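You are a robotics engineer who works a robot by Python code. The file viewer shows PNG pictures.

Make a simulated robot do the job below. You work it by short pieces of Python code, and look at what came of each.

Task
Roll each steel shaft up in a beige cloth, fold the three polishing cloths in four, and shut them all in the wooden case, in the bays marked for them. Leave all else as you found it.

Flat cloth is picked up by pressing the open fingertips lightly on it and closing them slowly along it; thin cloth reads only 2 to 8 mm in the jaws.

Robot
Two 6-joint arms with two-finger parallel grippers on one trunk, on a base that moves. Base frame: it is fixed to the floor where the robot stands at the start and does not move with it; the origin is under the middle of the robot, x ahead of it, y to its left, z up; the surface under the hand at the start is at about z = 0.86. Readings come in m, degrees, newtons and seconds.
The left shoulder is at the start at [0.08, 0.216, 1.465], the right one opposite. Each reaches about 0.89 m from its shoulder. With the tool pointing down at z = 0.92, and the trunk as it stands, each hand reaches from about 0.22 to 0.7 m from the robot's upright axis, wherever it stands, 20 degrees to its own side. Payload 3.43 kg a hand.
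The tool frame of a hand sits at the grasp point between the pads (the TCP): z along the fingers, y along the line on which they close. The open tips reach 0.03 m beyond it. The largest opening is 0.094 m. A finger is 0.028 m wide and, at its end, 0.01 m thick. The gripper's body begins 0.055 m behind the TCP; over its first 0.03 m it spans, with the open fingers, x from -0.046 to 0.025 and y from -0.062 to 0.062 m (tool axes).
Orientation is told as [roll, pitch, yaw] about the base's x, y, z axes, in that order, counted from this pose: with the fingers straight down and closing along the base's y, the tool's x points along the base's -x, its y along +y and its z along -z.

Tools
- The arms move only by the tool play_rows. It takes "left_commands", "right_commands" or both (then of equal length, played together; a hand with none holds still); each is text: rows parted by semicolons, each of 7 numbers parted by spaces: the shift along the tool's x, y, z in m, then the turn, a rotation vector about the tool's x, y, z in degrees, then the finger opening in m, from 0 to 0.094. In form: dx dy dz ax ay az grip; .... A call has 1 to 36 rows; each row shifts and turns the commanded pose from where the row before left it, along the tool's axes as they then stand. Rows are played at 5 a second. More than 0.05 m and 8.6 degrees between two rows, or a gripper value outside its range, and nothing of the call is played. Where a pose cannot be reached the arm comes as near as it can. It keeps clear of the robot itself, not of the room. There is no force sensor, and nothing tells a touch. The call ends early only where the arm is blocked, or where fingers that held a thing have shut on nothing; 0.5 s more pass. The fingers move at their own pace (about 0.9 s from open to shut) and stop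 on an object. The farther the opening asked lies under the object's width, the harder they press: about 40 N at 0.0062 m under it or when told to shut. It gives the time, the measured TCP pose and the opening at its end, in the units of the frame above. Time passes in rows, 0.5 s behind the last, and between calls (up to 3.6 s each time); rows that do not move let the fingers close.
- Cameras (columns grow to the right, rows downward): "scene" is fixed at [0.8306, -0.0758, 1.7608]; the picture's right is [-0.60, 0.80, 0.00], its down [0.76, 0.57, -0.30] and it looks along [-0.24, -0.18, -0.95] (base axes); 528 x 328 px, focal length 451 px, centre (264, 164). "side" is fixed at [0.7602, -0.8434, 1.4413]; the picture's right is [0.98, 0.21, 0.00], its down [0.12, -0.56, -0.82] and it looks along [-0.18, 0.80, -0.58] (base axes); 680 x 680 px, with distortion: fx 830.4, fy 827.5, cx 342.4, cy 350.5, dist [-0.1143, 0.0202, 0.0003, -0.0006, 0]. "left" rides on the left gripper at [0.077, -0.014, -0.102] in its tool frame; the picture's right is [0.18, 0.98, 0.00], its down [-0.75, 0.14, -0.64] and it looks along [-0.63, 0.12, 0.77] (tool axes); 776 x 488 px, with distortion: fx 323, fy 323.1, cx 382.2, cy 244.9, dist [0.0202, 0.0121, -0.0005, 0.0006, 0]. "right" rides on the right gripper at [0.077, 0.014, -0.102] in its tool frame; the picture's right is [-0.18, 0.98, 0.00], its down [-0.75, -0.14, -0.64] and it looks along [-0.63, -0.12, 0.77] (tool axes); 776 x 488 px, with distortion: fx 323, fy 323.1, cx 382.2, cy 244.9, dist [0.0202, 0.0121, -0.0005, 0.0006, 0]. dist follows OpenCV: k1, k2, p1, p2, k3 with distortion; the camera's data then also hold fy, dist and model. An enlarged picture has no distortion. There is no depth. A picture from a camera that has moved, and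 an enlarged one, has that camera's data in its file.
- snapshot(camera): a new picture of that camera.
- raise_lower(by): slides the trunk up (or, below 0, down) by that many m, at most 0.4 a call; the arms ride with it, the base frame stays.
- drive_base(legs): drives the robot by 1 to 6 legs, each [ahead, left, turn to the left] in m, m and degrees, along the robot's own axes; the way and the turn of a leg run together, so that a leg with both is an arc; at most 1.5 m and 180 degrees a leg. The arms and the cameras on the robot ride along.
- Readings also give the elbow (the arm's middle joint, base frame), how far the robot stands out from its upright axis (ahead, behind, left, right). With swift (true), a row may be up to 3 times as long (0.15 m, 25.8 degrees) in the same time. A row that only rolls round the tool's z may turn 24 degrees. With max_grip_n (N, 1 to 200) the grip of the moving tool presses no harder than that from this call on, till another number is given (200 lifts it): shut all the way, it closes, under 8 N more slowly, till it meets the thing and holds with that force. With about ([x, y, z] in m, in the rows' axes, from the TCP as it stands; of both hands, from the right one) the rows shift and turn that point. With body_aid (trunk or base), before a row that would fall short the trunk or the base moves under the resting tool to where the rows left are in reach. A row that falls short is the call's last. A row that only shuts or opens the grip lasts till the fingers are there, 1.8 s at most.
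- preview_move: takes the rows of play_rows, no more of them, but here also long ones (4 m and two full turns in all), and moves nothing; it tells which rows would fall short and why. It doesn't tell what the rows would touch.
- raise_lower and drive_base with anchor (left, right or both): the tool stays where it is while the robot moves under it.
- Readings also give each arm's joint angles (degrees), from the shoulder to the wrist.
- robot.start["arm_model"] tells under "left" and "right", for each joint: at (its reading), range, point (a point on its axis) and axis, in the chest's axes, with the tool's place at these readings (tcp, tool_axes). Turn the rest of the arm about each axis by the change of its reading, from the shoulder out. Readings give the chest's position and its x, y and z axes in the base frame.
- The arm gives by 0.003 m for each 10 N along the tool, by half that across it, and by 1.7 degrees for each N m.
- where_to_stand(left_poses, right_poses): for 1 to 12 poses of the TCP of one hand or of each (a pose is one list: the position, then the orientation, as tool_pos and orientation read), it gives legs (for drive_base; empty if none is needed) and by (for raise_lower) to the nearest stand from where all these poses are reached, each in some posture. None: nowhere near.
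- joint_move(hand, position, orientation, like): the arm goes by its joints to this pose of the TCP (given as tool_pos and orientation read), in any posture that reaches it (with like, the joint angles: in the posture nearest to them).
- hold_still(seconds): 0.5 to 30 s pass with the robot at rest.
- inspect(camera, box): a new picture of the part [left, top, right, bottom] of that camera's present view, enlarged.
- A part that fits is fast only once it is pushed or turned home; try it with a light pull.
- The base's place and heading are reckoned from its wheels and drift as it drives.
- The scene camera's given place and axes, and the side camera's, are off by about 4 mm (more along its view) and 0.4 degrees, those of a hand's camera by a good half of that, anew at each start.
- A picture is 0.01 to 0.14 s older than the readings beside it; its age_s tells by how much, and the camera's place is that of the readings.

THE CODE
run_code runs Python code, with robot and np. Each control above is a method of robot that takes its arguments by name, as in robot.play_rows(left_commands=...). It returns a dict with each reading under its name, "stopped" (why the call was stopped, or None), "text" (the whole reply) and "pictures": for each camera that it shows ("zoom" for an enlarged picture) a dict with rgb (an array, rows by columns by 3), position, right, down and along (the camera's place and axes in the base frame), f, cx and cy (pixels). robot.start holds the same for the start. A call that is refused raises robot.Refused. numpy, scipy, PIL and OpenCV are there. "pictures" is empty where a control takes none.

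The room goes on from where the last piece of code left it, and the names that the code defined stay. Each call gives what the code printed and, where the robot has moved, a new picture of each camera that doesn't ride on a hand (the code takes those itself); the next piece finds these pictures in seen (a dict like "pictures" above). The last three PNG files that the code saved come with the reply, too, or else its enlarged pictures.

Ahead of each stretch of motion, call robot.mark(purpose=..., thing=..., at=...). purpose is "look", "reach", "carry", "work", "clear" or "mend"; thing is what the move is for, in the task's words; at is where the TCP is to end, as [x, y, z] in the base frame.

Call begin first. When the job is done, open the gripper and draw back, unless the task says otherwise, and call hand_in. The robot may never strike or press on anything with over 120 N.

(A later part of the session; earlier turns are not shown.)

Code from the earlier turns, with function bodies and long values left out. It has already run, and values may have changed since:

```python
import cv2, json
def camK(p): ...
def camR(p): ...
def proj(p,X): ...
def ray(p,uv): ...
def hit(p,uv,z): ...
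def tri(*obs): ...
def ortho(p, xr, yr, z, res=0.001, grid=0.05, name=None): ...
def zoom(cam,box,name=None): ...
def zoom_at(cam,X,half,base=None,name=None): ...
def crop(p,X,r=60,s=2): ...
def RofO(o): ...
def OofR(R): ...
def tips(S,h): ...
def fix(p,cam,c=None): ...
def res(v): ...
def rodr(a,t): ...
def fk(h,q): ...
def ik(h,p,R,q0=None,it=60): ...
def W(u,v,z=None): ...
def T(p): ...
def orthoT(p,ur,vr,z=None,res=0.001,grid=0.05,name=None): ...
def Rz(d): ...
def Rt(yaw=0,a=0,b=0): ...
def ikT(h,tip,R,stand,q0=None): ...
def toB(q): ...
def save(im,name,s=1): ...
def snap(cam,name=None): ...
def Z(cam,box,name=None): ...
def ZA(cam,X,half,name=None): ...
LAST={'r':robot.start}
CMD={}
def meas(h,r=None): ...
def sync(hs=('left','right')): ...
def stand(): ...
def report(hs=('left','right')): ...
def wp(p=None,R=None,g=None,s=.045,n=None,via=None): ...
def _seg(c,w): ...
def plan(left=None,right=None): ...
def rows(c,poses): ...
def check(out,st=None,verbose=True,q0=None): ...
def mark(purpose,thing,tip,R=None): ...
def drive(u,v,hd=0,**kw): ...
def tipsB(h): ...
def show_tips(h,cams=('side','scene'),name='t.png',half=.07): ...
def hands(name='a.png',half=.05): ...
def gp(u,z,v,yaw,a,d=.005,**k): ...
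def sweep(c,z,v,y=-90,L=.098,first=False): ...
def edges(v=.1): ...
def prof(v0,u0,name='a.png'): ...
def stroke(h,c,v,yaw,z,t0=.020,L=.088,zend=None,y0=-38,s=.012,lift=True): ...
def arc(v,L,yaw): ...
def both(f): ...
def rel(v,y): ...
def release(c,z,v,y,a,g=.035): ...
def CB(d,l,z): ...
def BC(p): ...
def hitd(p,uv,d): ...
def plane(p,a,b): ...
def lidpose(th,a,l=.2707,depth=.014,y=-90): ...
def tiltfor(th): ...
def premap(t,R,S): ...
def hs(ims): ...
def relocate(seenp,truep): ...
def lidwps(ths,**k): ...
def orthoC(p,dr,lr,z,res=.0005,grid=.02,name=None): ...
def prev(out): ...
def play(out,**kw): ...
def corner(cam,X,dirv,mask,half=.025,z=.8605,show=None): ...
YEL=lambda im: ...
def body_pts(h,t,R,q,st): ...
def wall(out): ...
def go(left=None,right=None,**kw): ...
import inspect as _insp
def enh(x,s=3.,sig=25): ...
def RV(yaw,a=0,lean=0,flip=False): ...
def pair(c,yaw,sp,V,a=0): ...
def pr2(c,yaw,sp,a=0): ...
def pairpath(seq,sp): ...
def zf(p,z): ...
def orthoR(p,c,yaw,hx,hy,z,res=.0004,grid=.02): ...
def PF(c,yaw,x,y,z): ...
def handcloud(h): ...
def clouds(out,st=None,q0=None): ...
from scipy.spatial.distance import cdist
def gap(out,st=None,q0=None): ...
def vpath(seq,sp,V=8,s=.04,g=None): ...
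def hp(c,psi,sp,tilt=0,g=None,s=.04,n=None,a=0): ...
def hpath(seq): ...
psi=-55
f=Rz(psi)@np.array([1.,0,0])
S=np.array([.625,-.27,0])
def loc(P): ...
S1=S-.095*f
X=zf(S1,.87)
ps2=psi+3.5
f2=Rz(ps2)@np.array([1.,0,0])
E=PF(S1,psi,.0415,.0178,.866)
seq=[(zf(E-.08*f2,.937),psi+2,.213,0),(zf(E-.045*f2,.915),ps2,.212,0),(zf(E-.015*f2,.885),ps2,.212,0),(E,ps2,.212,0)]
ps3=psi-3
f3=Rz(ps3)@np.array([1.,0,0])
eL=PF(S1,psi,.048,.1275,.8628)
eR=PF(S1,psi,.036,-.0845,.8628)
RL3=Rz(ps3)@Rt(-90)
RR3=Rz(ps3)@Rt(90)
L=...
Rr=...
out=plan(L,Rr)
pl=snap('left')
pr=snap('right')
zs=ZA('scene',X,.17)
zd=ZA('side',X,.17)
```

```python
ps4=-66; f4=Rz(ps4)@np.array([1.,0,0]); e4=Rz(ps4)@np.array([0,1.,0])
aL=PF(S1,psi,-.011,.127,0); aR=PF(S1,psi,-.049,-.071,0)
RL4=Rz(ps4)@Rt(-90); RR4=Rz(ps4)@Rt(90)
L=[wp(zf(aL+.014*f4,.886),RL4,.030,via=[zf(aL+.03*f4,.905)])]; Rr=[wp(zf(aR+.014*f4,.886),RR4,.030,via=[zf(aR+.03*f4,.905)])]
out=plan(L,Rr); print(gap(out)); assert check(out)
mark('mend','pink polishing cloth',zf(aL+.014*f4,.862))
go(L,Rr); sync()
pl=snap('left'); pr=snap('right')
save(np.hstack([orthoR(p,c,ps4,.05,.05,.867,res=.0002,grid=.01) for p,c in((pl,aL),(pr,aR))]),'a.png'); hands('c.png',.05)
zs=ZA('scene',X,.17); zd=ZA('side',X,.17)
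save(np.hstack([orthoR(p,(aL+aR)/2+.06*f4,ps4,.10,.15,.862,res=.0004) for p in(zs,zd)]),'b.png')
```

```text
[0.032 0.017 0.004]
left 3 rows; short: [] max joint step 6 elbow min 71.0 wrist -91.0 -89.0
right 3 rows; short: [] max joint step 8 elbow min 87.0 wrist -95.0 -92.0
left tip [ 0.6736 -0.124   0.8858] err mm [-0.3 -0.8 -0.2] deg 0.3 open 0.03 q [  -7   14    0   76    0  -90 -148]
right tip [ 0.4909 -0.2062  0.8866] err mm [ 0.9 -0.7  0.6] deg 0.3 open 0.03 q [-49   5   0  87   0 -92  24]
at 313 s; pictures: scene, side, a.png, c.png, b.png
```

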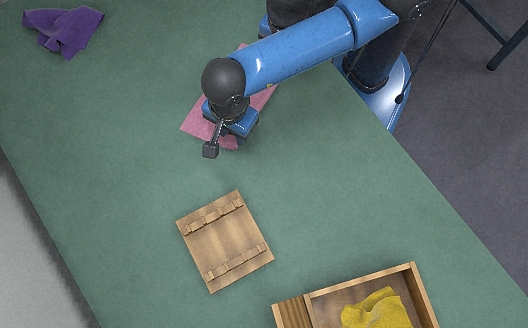

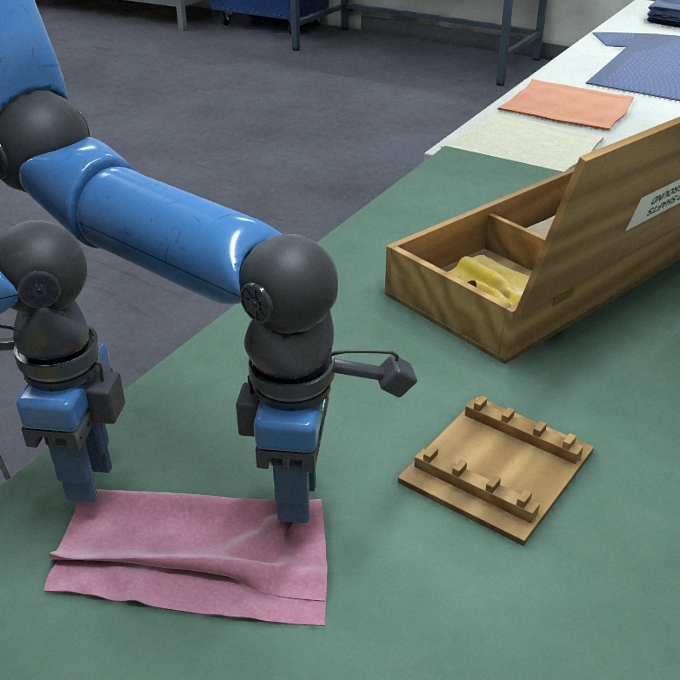

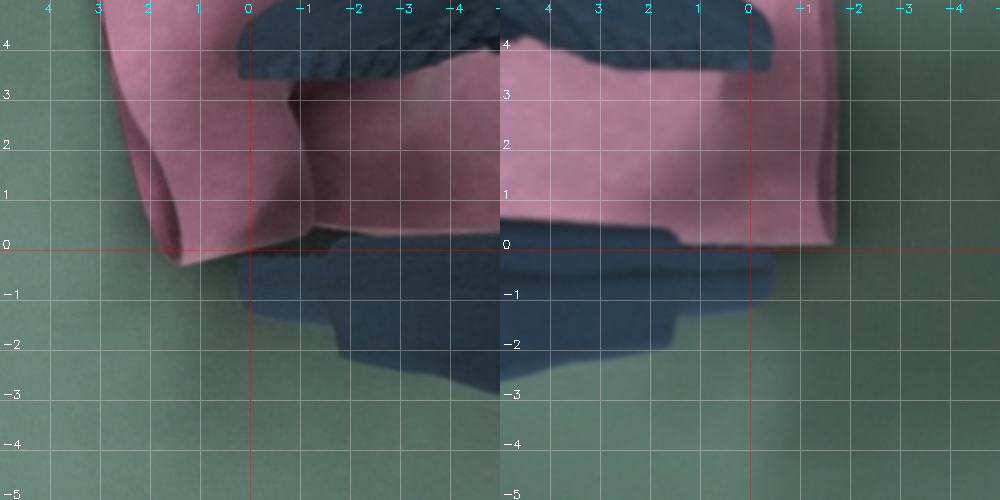

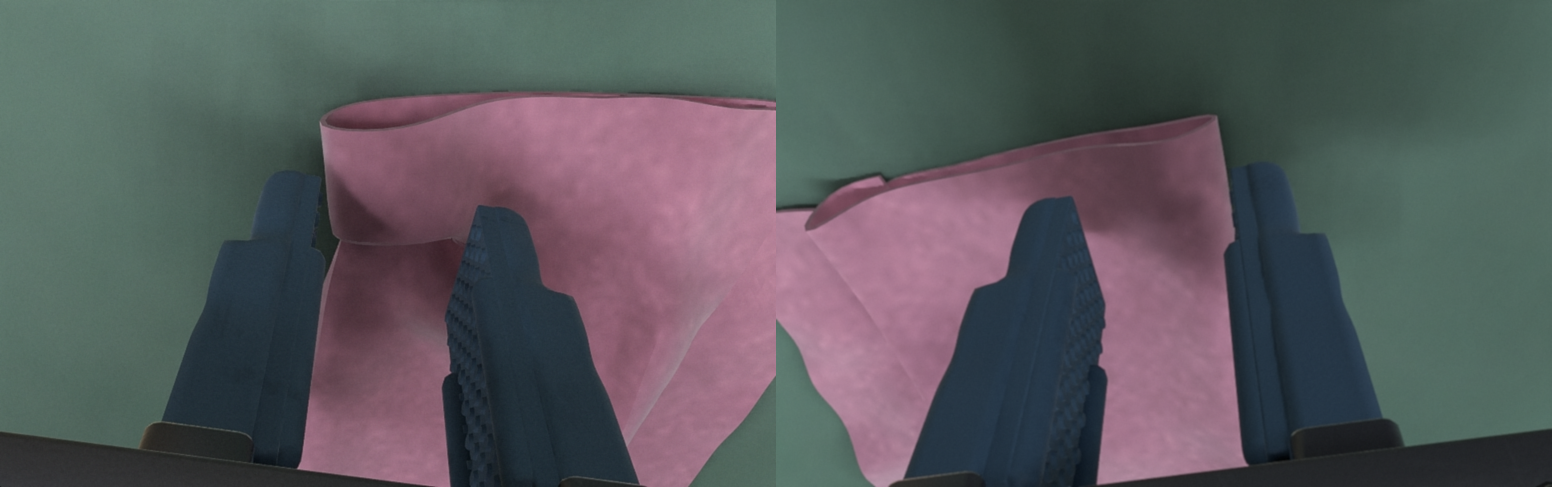

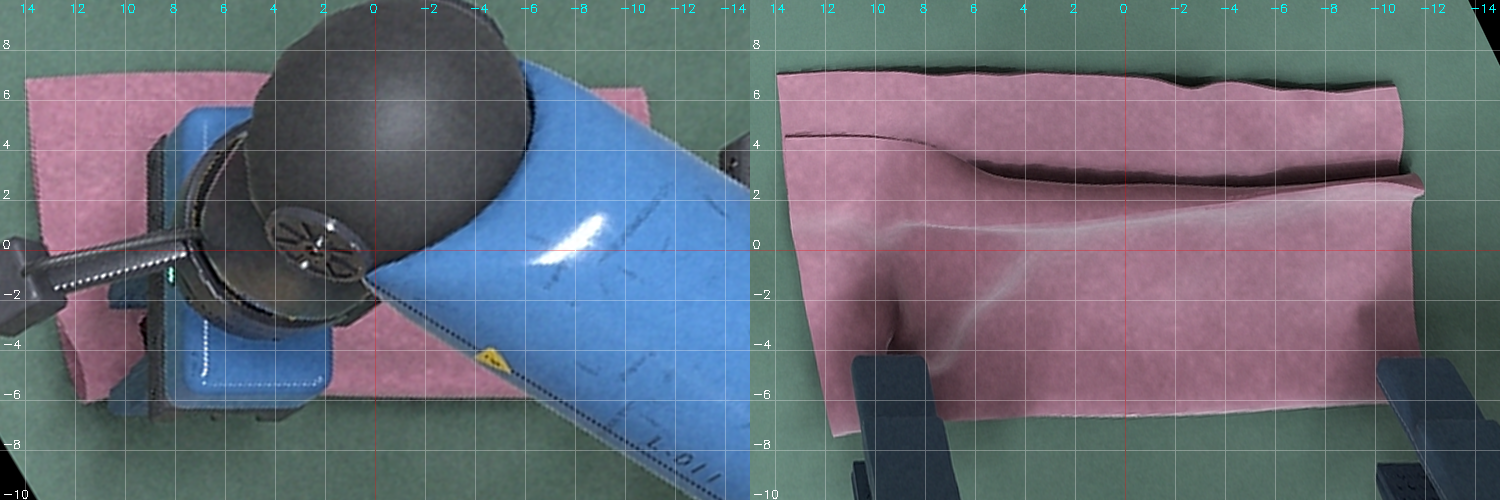

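```python
c=clouds({h:[CMD[h]] for h in('left','right')}); a,b=c['left'][0],c['right'][0]
D=cdist(a[:,:3],b[:,:3])-a[:,3:4]-b[:,3][None]; i,j=np.unravel_index(D.argmin(),D.shape); print(D.min(),i,len(a),a[i],j,len(b),b[j])
print(LAST['r']['left_elbow'],LAST['r']['right_elbow'])
m=(a[i,:3]+b[j,:3])/2
za=ZA('scene',m,.14); zb=ZA('side',m,.14)
def circ(p,P,r,im,col):
    uv=proj(p,P[None])[0]; uv2=proj(p,(P+np.array(p['right'])*r)[None])[0]; cv2.circle(im,tuple(int(x) for x in uv),int(np.linalg.norm(uv2-uv)),col,1)
ims=[]
for p in(za,zb):
    im=p['rgb'].copy()
    for P in a[-9:]: circ(p,P[:3],P[3],im,(255,0,0))
    for P in b[-9:]: circ(p,P[:3],P[3],im,(255,255,0))
    ims.append(cv2.resize(im,(int(im.shape[1]*680/im.shape[0]),680)))
save(np.hstack(ims),'a.png')
```

```text
0.003051210363119859 542 547 [ 0.5173 -0.1015  1.1409  0.056 ] 538 547 [ 0.49   -0.2053  1.1216  0.05  ]
[0.315, -0.181, 1.161] [0.13, -0.506, 1.147]
at 313 s; pictures: a.png
```

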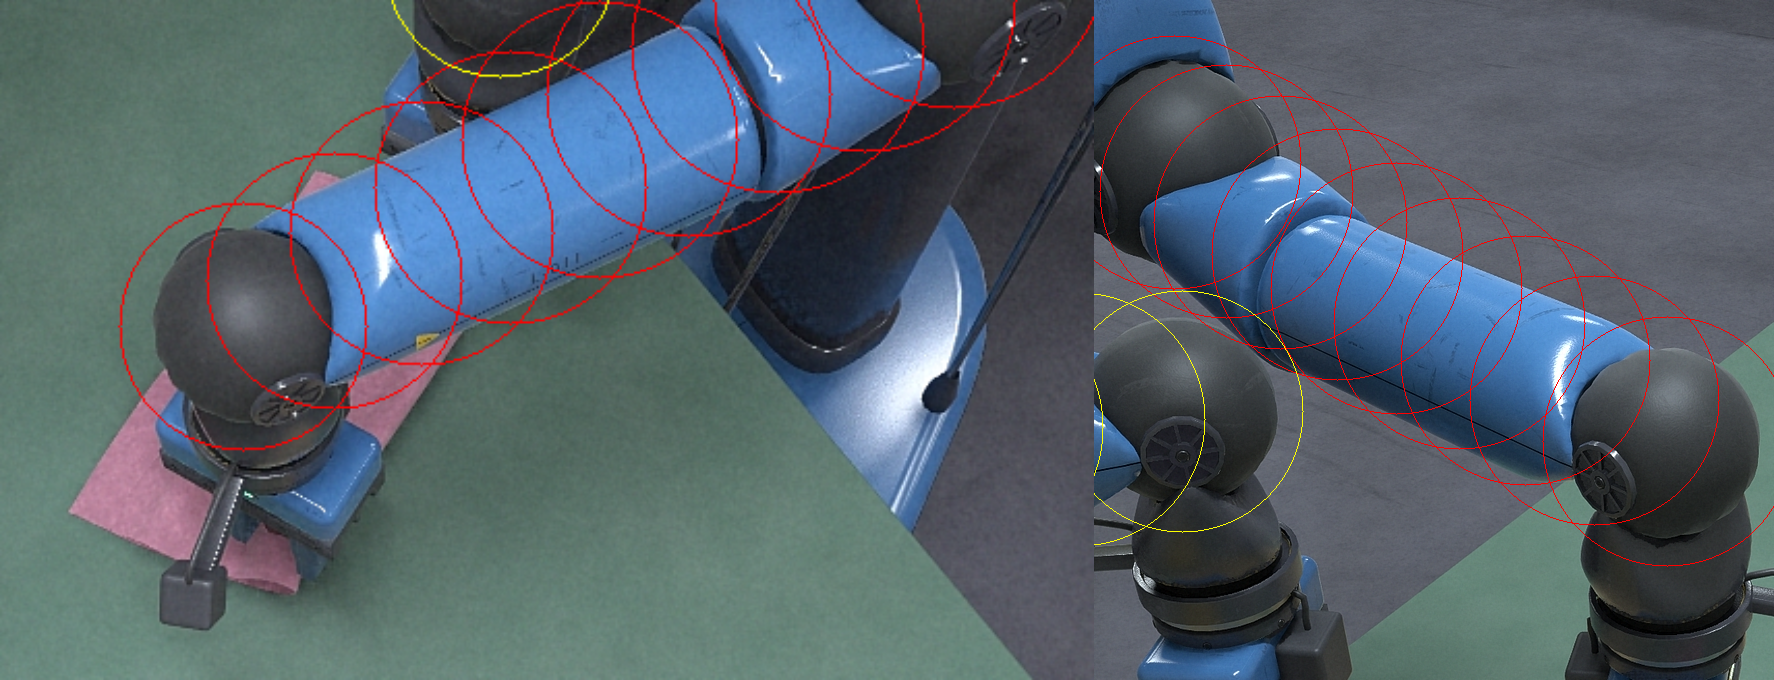

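```python
src=_insp.getsource(clouds).replace('.05+.012*w','.041+.006*w'); exec(src)
tL=zf(aL+.0125*f4+.010*e4,.8612); tR=zf(aR+.0145*f4,.8612)
L=[wp(tL+[0,0,.008],RL4,.030),wp(tL,n=1),wp(g=.025,n=1),wp(tL+.013*f4,g=0.,n=5),wp(n=2)]
Rr=[wp(tR+[0,0,.008],RR4,.030),wp(tR,n=1),wp(g=.025,n=1),wp(tR+.013*f4,g=0.,n=5),wp(n=2)]
out=plan(L,Rr); print(gap(out))
go(L,Rr)
hands('c.png',.05)
zs=ZA('scene',X,.17); zd=ZA('side',X,.17)
save(np.hstack([orthoR(p,(aL+aR)/2+.06*f4,ps4,.10,.15,.862,res=.0004) for p in(zs,zd)]),'b.png')
```

```text
[0.025 0.027 0.027 0.027 0.028 0.029 0.03  0.031 0.031 0.031]
left tip [ 0.6874 -0.1292  0.863 ] err mm [-0.3  0.4  1.8] deg 0.5 open 0.0034 q [  -8   17    0   67    0  -84 -147]
right tip [ 0.495  -0.2164  0.8625] err mm [-0.4  1.5  1.3] deg 0.3 open 0.0022 q [-47   4   0  84   0 -88  23]
at 316 s; pictures: scene, side, c.png, b.png
```

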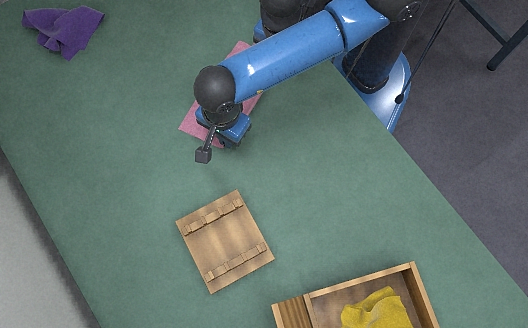

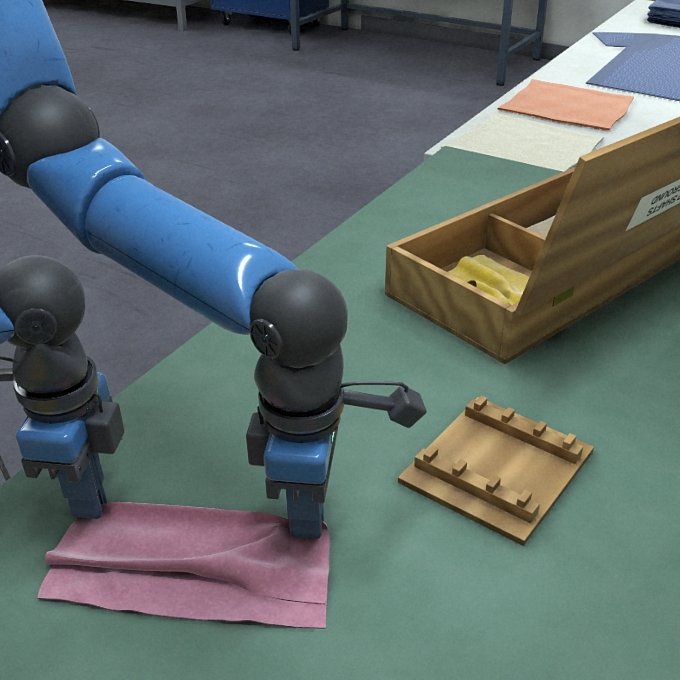

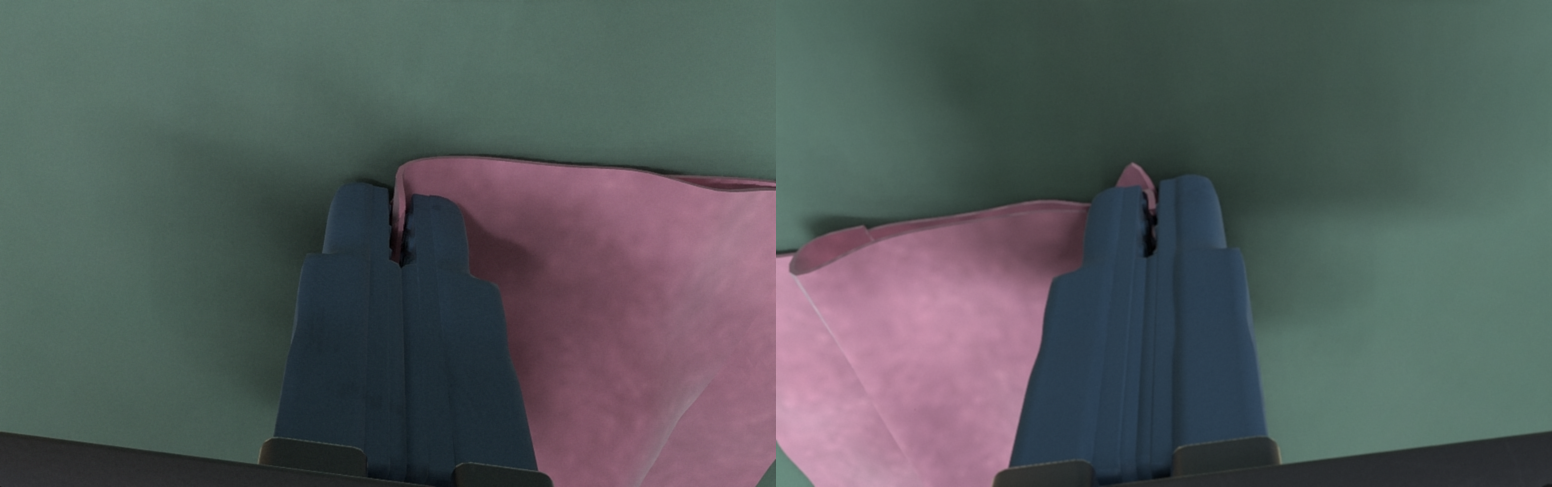

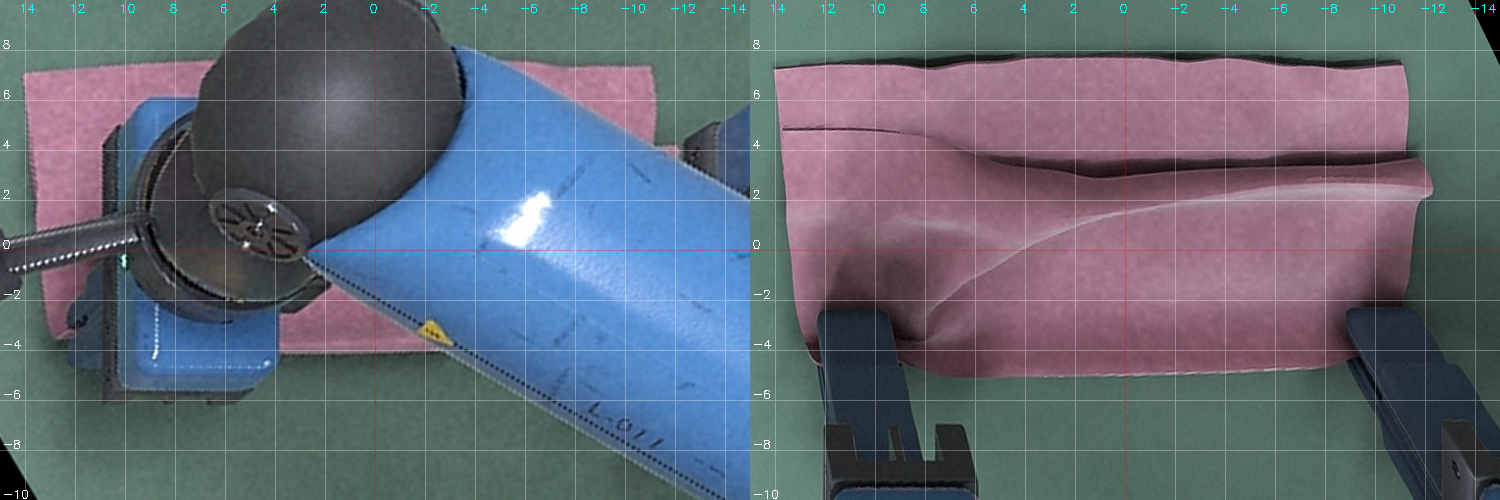

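```python
C4=(CMD['left'][0]+CMD['right'][0])/2; sp4=np.linalg.norm(CMD['left'][0]-CMD['right'][0]); print(C4,sp4)
seq=[(zf(C4+.01*f4,.895),ps4,.214,0),(zf(C4+.05*f4,.96),ps4,.219,2),(zf(C4+.135*f4+[.01,0,0],.992),ps4,.221,5)]
L,Rr=hpath(seq)
out=plan(L,Rr); print(gap(out)); assert check(out)
go(L,Rr)
pl=snap('left'); pr=snap('right')
save(np.hstack([pl['rgb'],pr['rgb']]),'b.png')
Xh=zf(C4+.135*f4,.93)
save(np.hstack([ZA('side',Xh,.14)['rgb'],cv2.resize(ZA('scene',Xh,.14)['rgb'],(1094,680))]),'a.png'); hands('c.png',.07)
```

```text
[ 0.5916 -0.1737  0.8612] 0.2116274364901516
[0.031 0.038 0.045 0.052 0.059 0.066]
left 6 rows; short: [] max joint step 6 elbow min 69.0 wrist -98.0 -89.0
right 6 rows; short: [] max joint step 8 elbow min 91.0 wrist -107.0 -94.0
left tip [ 0.7551 -0.2538  0.991 ] err mm [-2.4 -1.7 -1. ] deg 0.6 open 0.0032 q [ -20   30    0   70   -2  -96 -135]
right tip [ 0.5571 -0.3424  0.9916] err mm [ 1.5 -0.5 -0.4] deg 0.6 open 0.0022 q [ -27   -1    0  113   -2 -107    2]
at 320 s; pictures: scene, side, b.png, a.png, c.png
```

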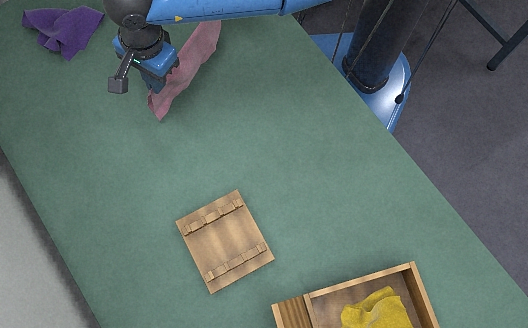

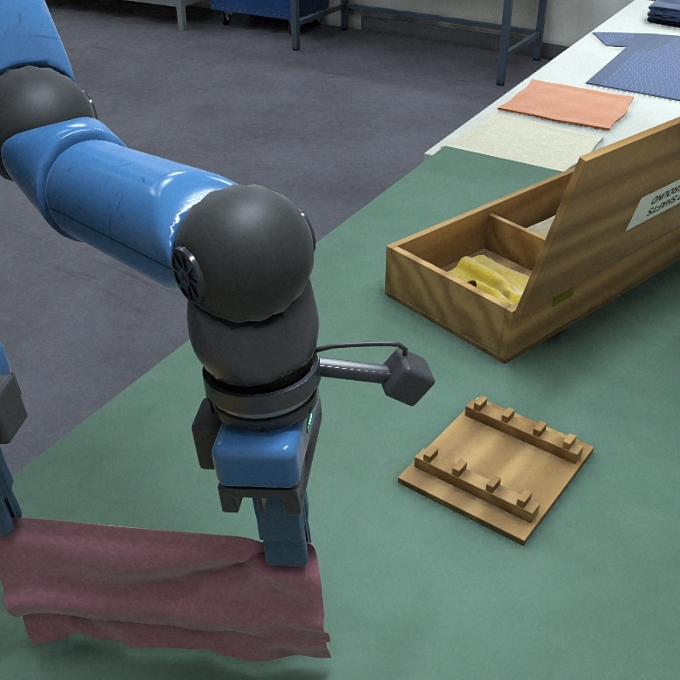

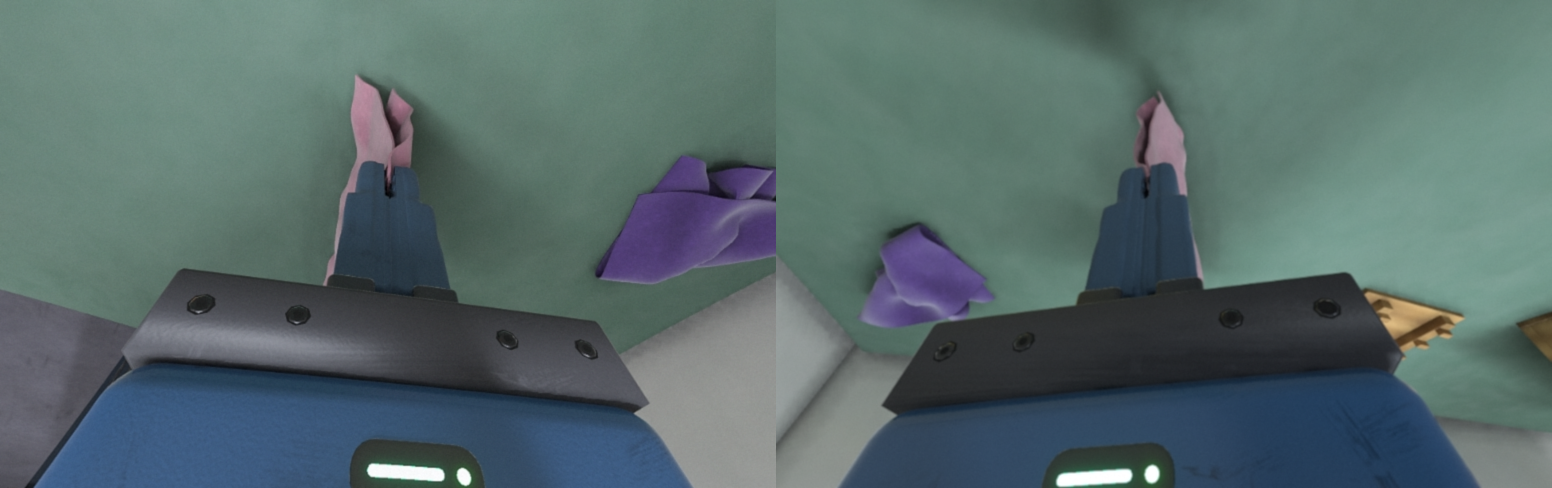

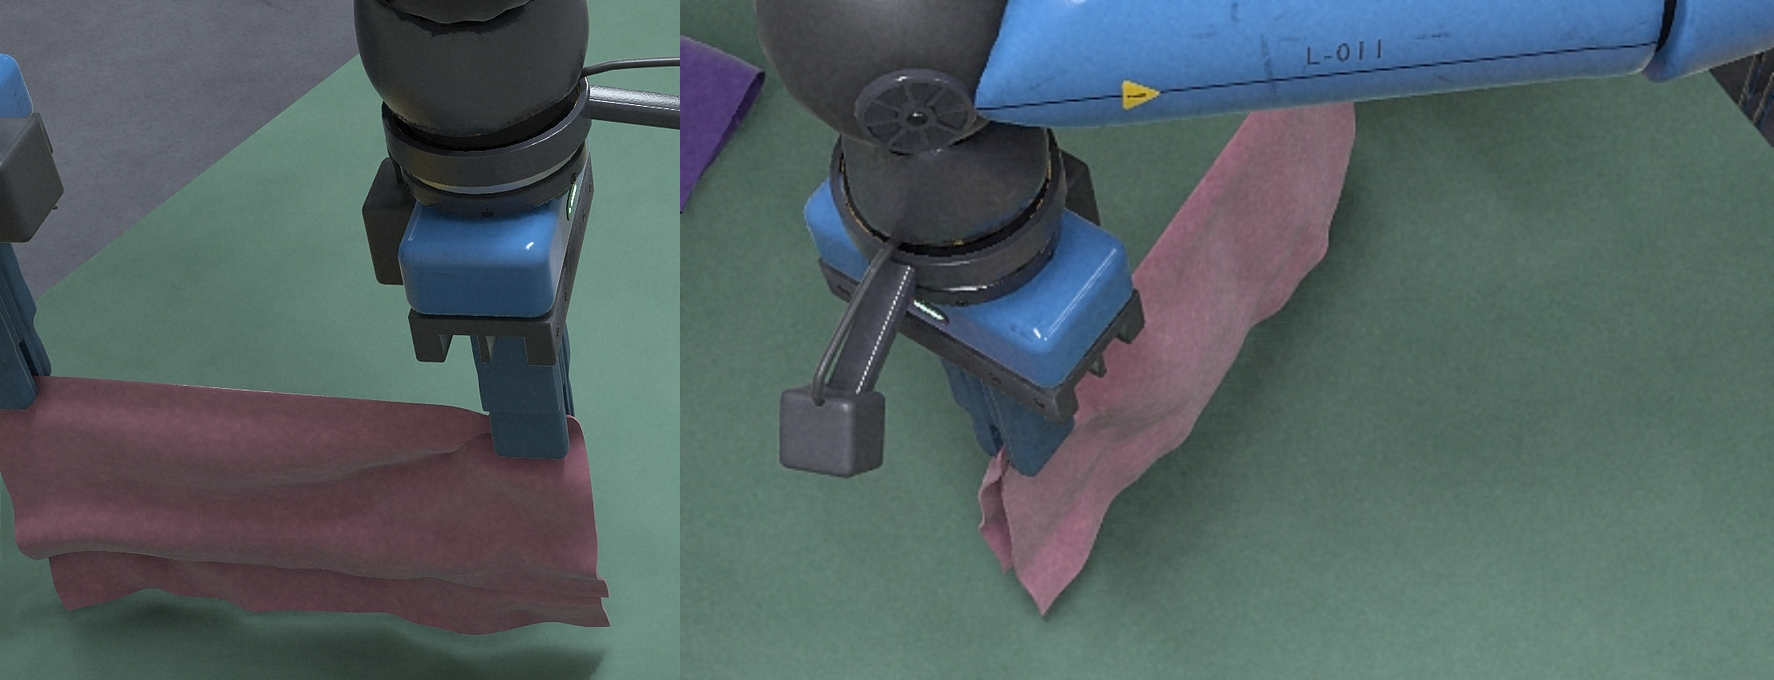

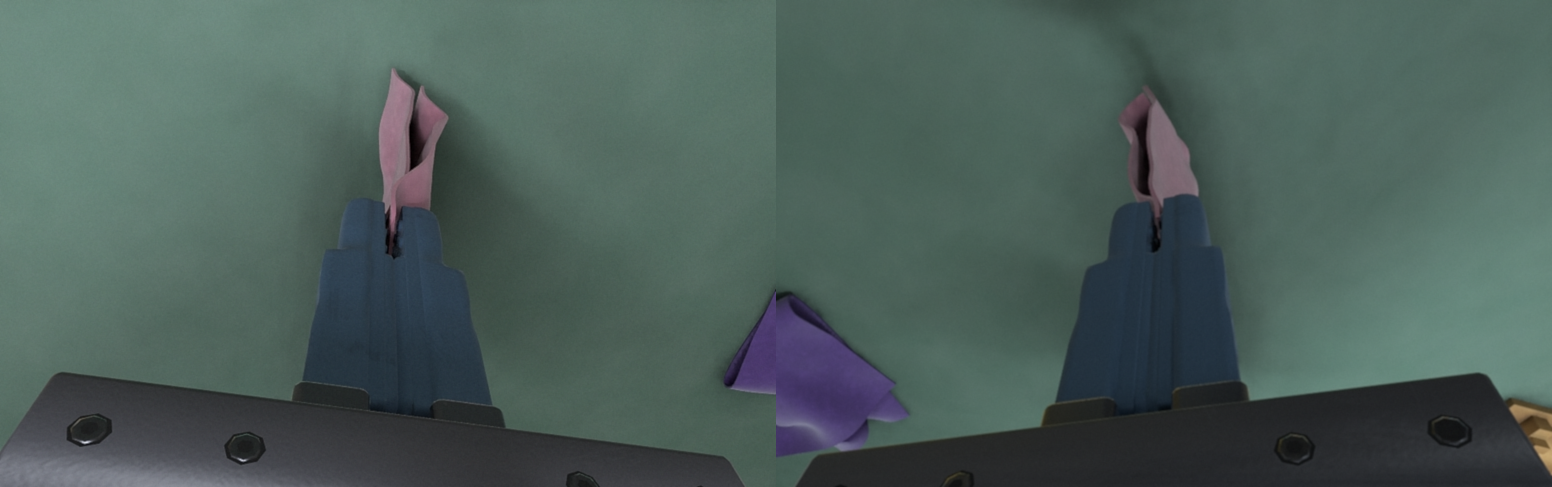

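```python
tr_=meas('right')[0]
a=ZA('right',tr_-[0,0,.085]-.015*e4,.035)['rgb']; b=ZA('side',tr_-[0,0,.08]+.02*e4,.05)['rgb']; c=ZA('left',meas('left')[0]-[0,0,.085]+.015*e4,.035)['rgb']
def gm(x,g=.7): return (np.clip((x/255.)**g,0,1)*255).astype(np.uint8)
save(np.hstack([gm(a),gm(c)]),'a.png'); save(gm(ZA('side',Xh,.11)['rgb']),'b.png',2)
```

```text
at 320 s; pictures: a.png, b.png
```

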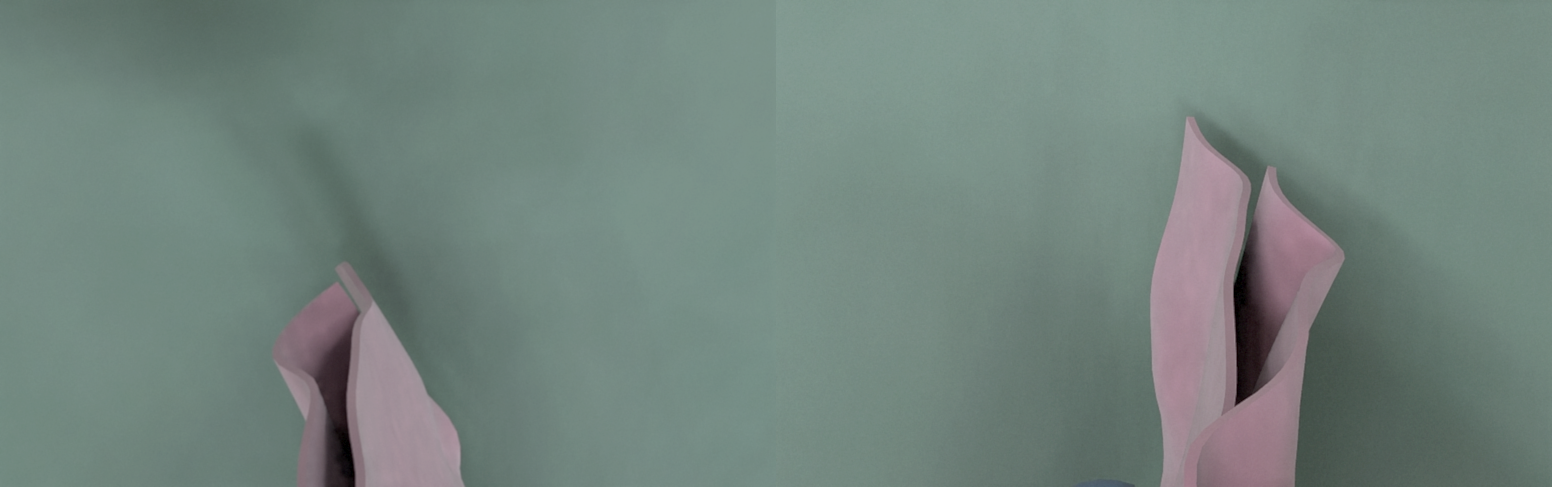

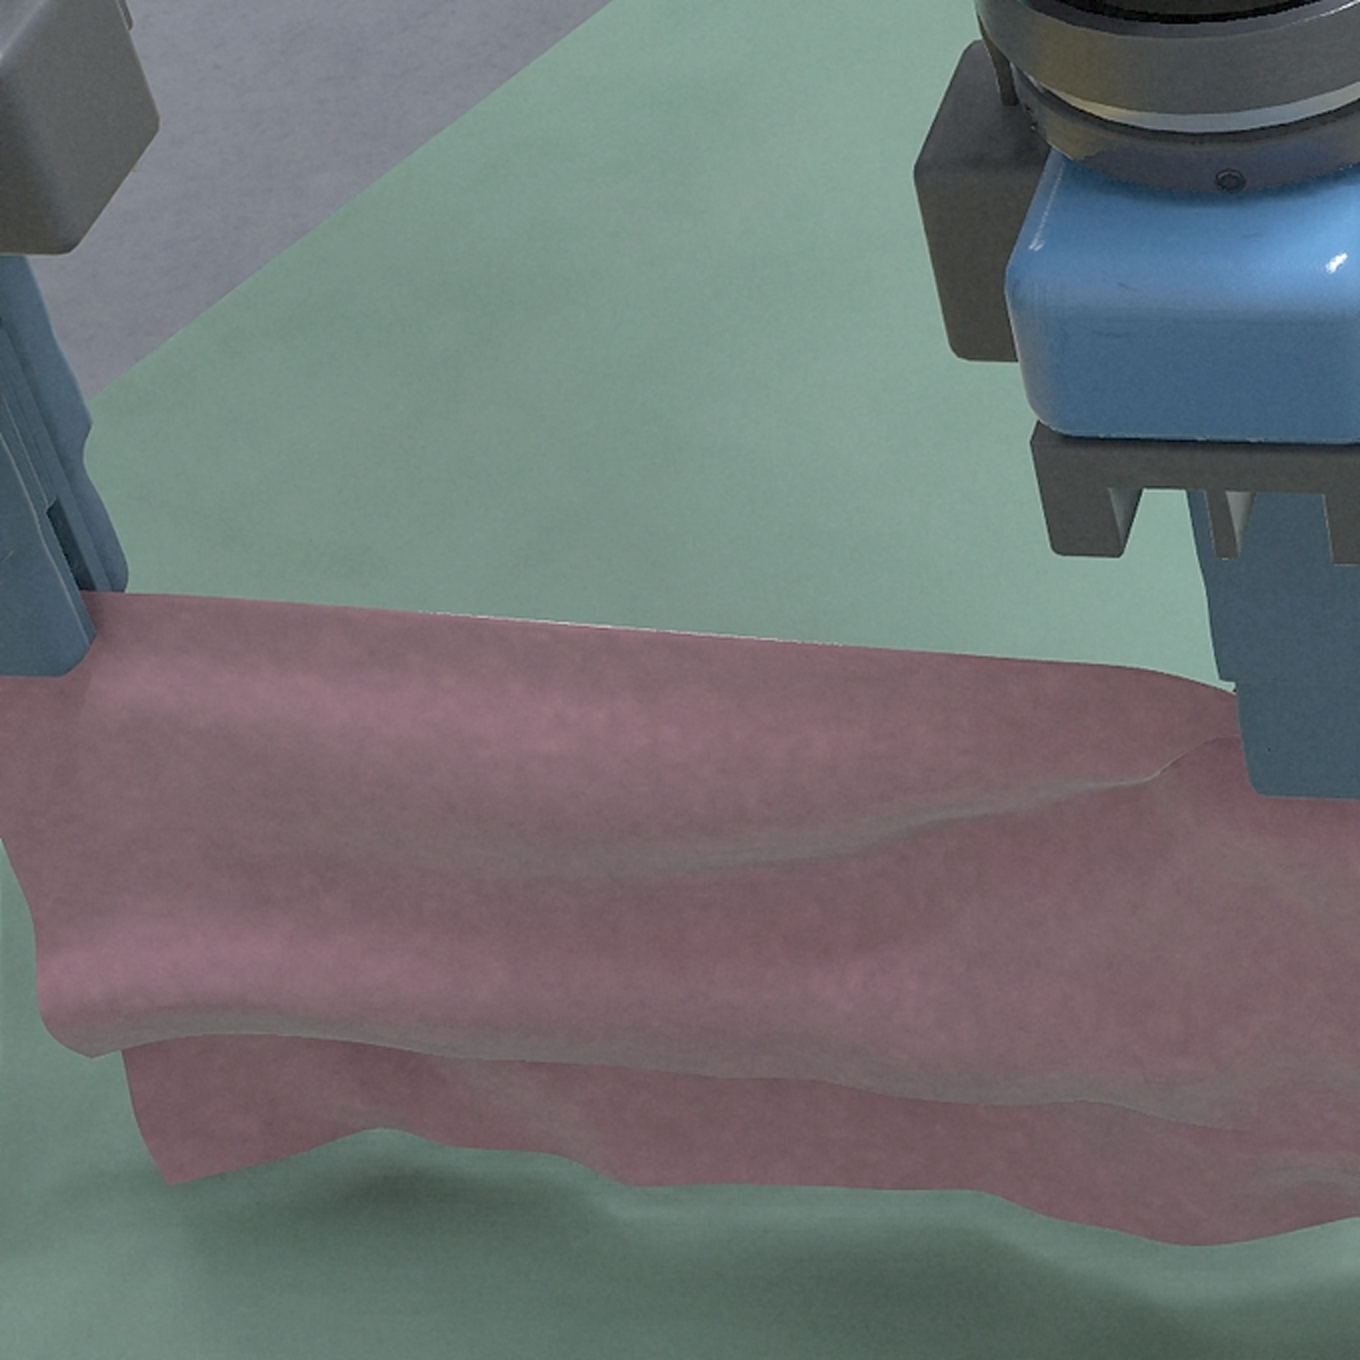

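```python
F4=C4+np.array([.01,0,0])
sq=[(.122,.973,3),(.092,.956,2),(.058,.932,0),(.028,.902,0),(.008,.878,0),(-.004,.867,0)]
seq=[(zf(F4+x*f4,z),ps4,.2155,t) for x,z,t in sq]
seq+=[dict(c=zf(F4-.005*f4,.866),psi=ps4,sp=.2155,g=.01,n=1),dict(c=zf(F4-.018*f4,.868),psi=ps4,sp=.2155,g=.04,n=3),dict(c=zf(F4-.026*f4,.874),psi=ps4,sp=.2155,g=.04,n=1),dict(c=zf(F4-.022*f4,.90),psi=ps4,sp=.2155,g=.04)]
L,Rr=hpath(seq)
out=plan(L,Rr); print(gap(out)); assert check(out); assert gap(out).min()>.01
go(L,Rr)
pl=snap('left'); pr=snap('right')
save(np.hstack([pl['rgb'],pr['rgb']]),'b.png')
c5=F4+.04*f4; X=zf(c5,.87)
zs=ZA('scene',X,.17); zd=ZA('side',X,.17)
save(np.hstack([orthoR(p,c5,ps4,.10,.15,.862,res=.0004) for p in(zs,zd)]),'a.png'); hands('c.png',.07)
```

```text
[0.059 0.052 0.047 0.043 0.039 0.035 0.031 0.028 0.028 0.026 0.025 0.023
 0.019 0.018]
left 14 rows; short: [] max joint step 5 elbow min 65.0 wrist -94.0 -84.0
right 14 rows; short: [] max joint step 6 elbow min 82.0 wrist -106.0 -88.0
left tip [ 0.6911 -0.1098  0.9001] err mm [ 0.  -0.   0.1] deg 0.3 open 0.0403 q [  -5   16    0   75    0  -91 -150]
right tip [ 0.4939 -0.1975  0.8995] err mm [-0.3 -0.  -0.5] deg 0.5 open 0.0403 q [-49   6   0  88   0 -94  25]
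at 324 s; pictures: scene, side, b.png, a.png, c.png
```

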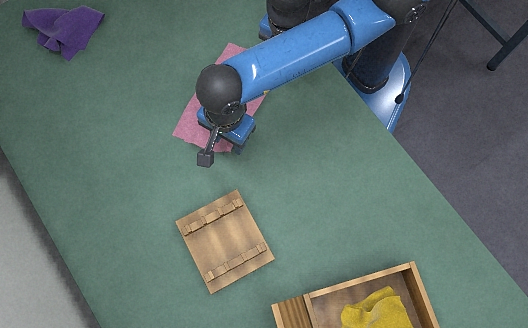

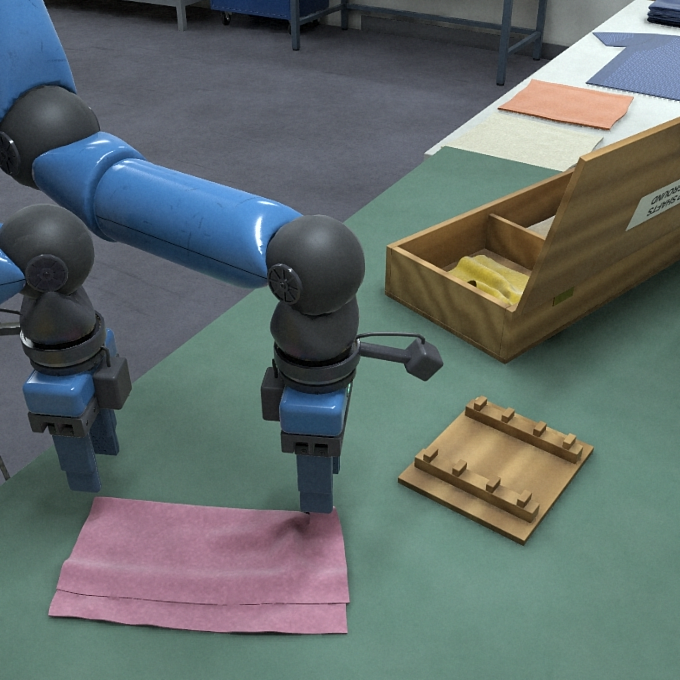

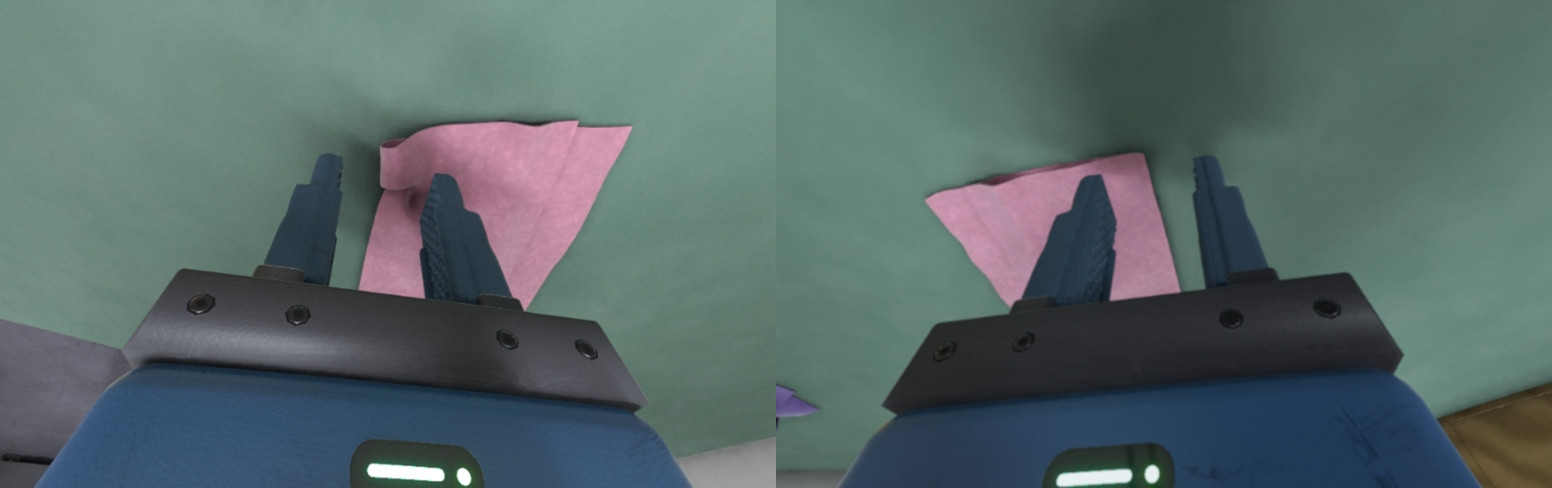

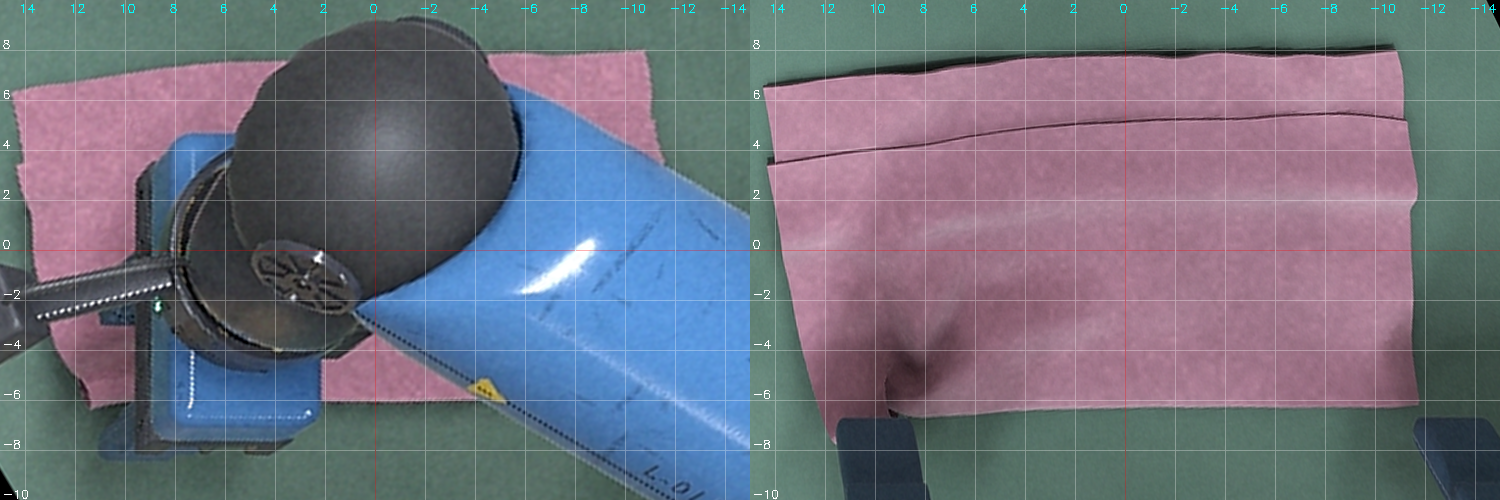

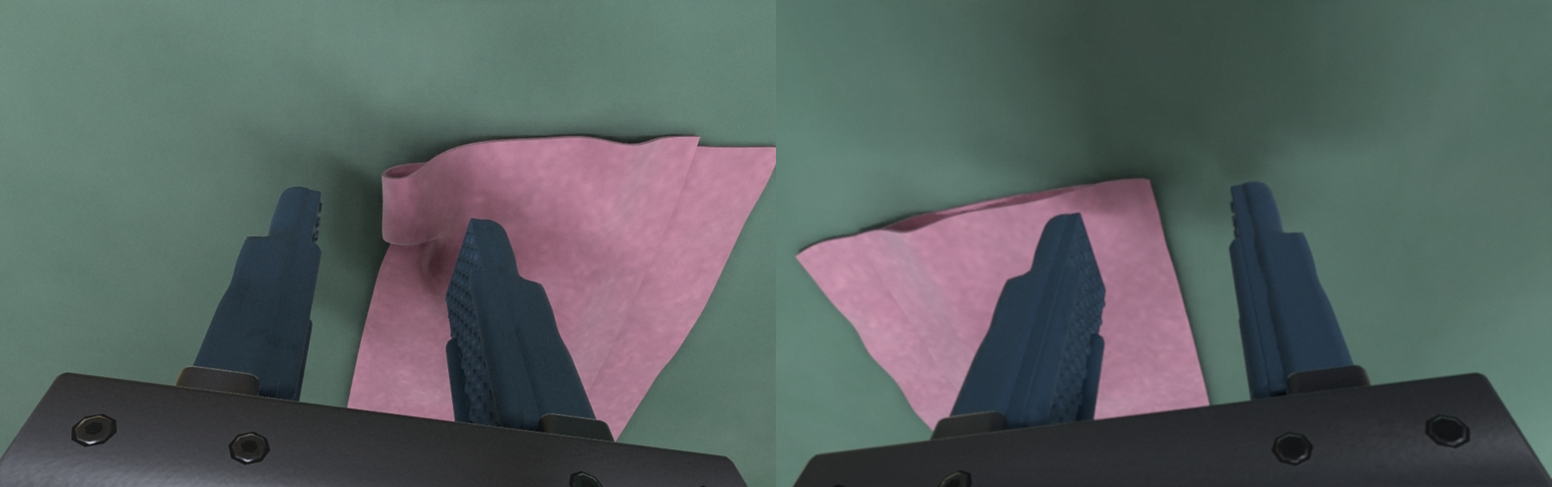

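```python
y2=30.9
tL=PF(c5,ps4,-.045,.004,.8622); tR=PF(c5,ps4,.050,.0155,.8615)
RL2=RV(y2,0,-6); RR2=RV(y2,0,6,True); e2=Rz(y2)@np.array([0,1.,0])
L=[wp(zf(tL+.006*e2,.886),RL2,.052,via=[[.66,-.08,.92],zf(tL+.06*e2,.91)])]
Rr=[wp(zf(tR-.006*e2,.886),RR2,.052,via=[[.53,-.30,.925],zf(tR-.07*e2,.915)])]
out=plan(L+[wp(tL)],Rr+[wp(tR)]); g_=gap(out); print(g_); assert check(out) and g_.min()>.012
mark('reach','pink polishing cloth',tL,RL2)
go(L,Rr); sync()
pl=snap('left'); pr=snap('right')
save(np.hstack([pl['rgb'],pr['rgb']]),'b.png')
cc=(tL+tR)/2
save(np.hstack([orthoR(p,cc,y2,.16,.09,.863) for p in(ZA('scene',X,.15),pl,pr)]),'a.png')
```

```text
[0.042 0.063 0.08  0.095 0.095 0.09  0.086 0.082 0.078 0.071 0.056 0.03
 0.018]
left 13 rows; short: [] max joint step 10 elbow min 78.0 wrist -96.0 -84.0
right 13 rows; short: [] max joint step 11 elbow min 56.0 wrist -96.0 -80.0
left tip [ 0.5998 -0.1622  0.8858] err mm [-0.4  0.2 -0.2] deg 0.1 open 0.0524 q [-12   0   0  93   4 -88 -46]
right tip [ 0.6557 -0.2544  0.8849] err mm [ 0.2  0.4 -1.1] deg 0.2 open 0.0512 q [-27  23   0  62   6 -85 -95]
at 326 s; pictures: scene, side, b.png, a.png
```

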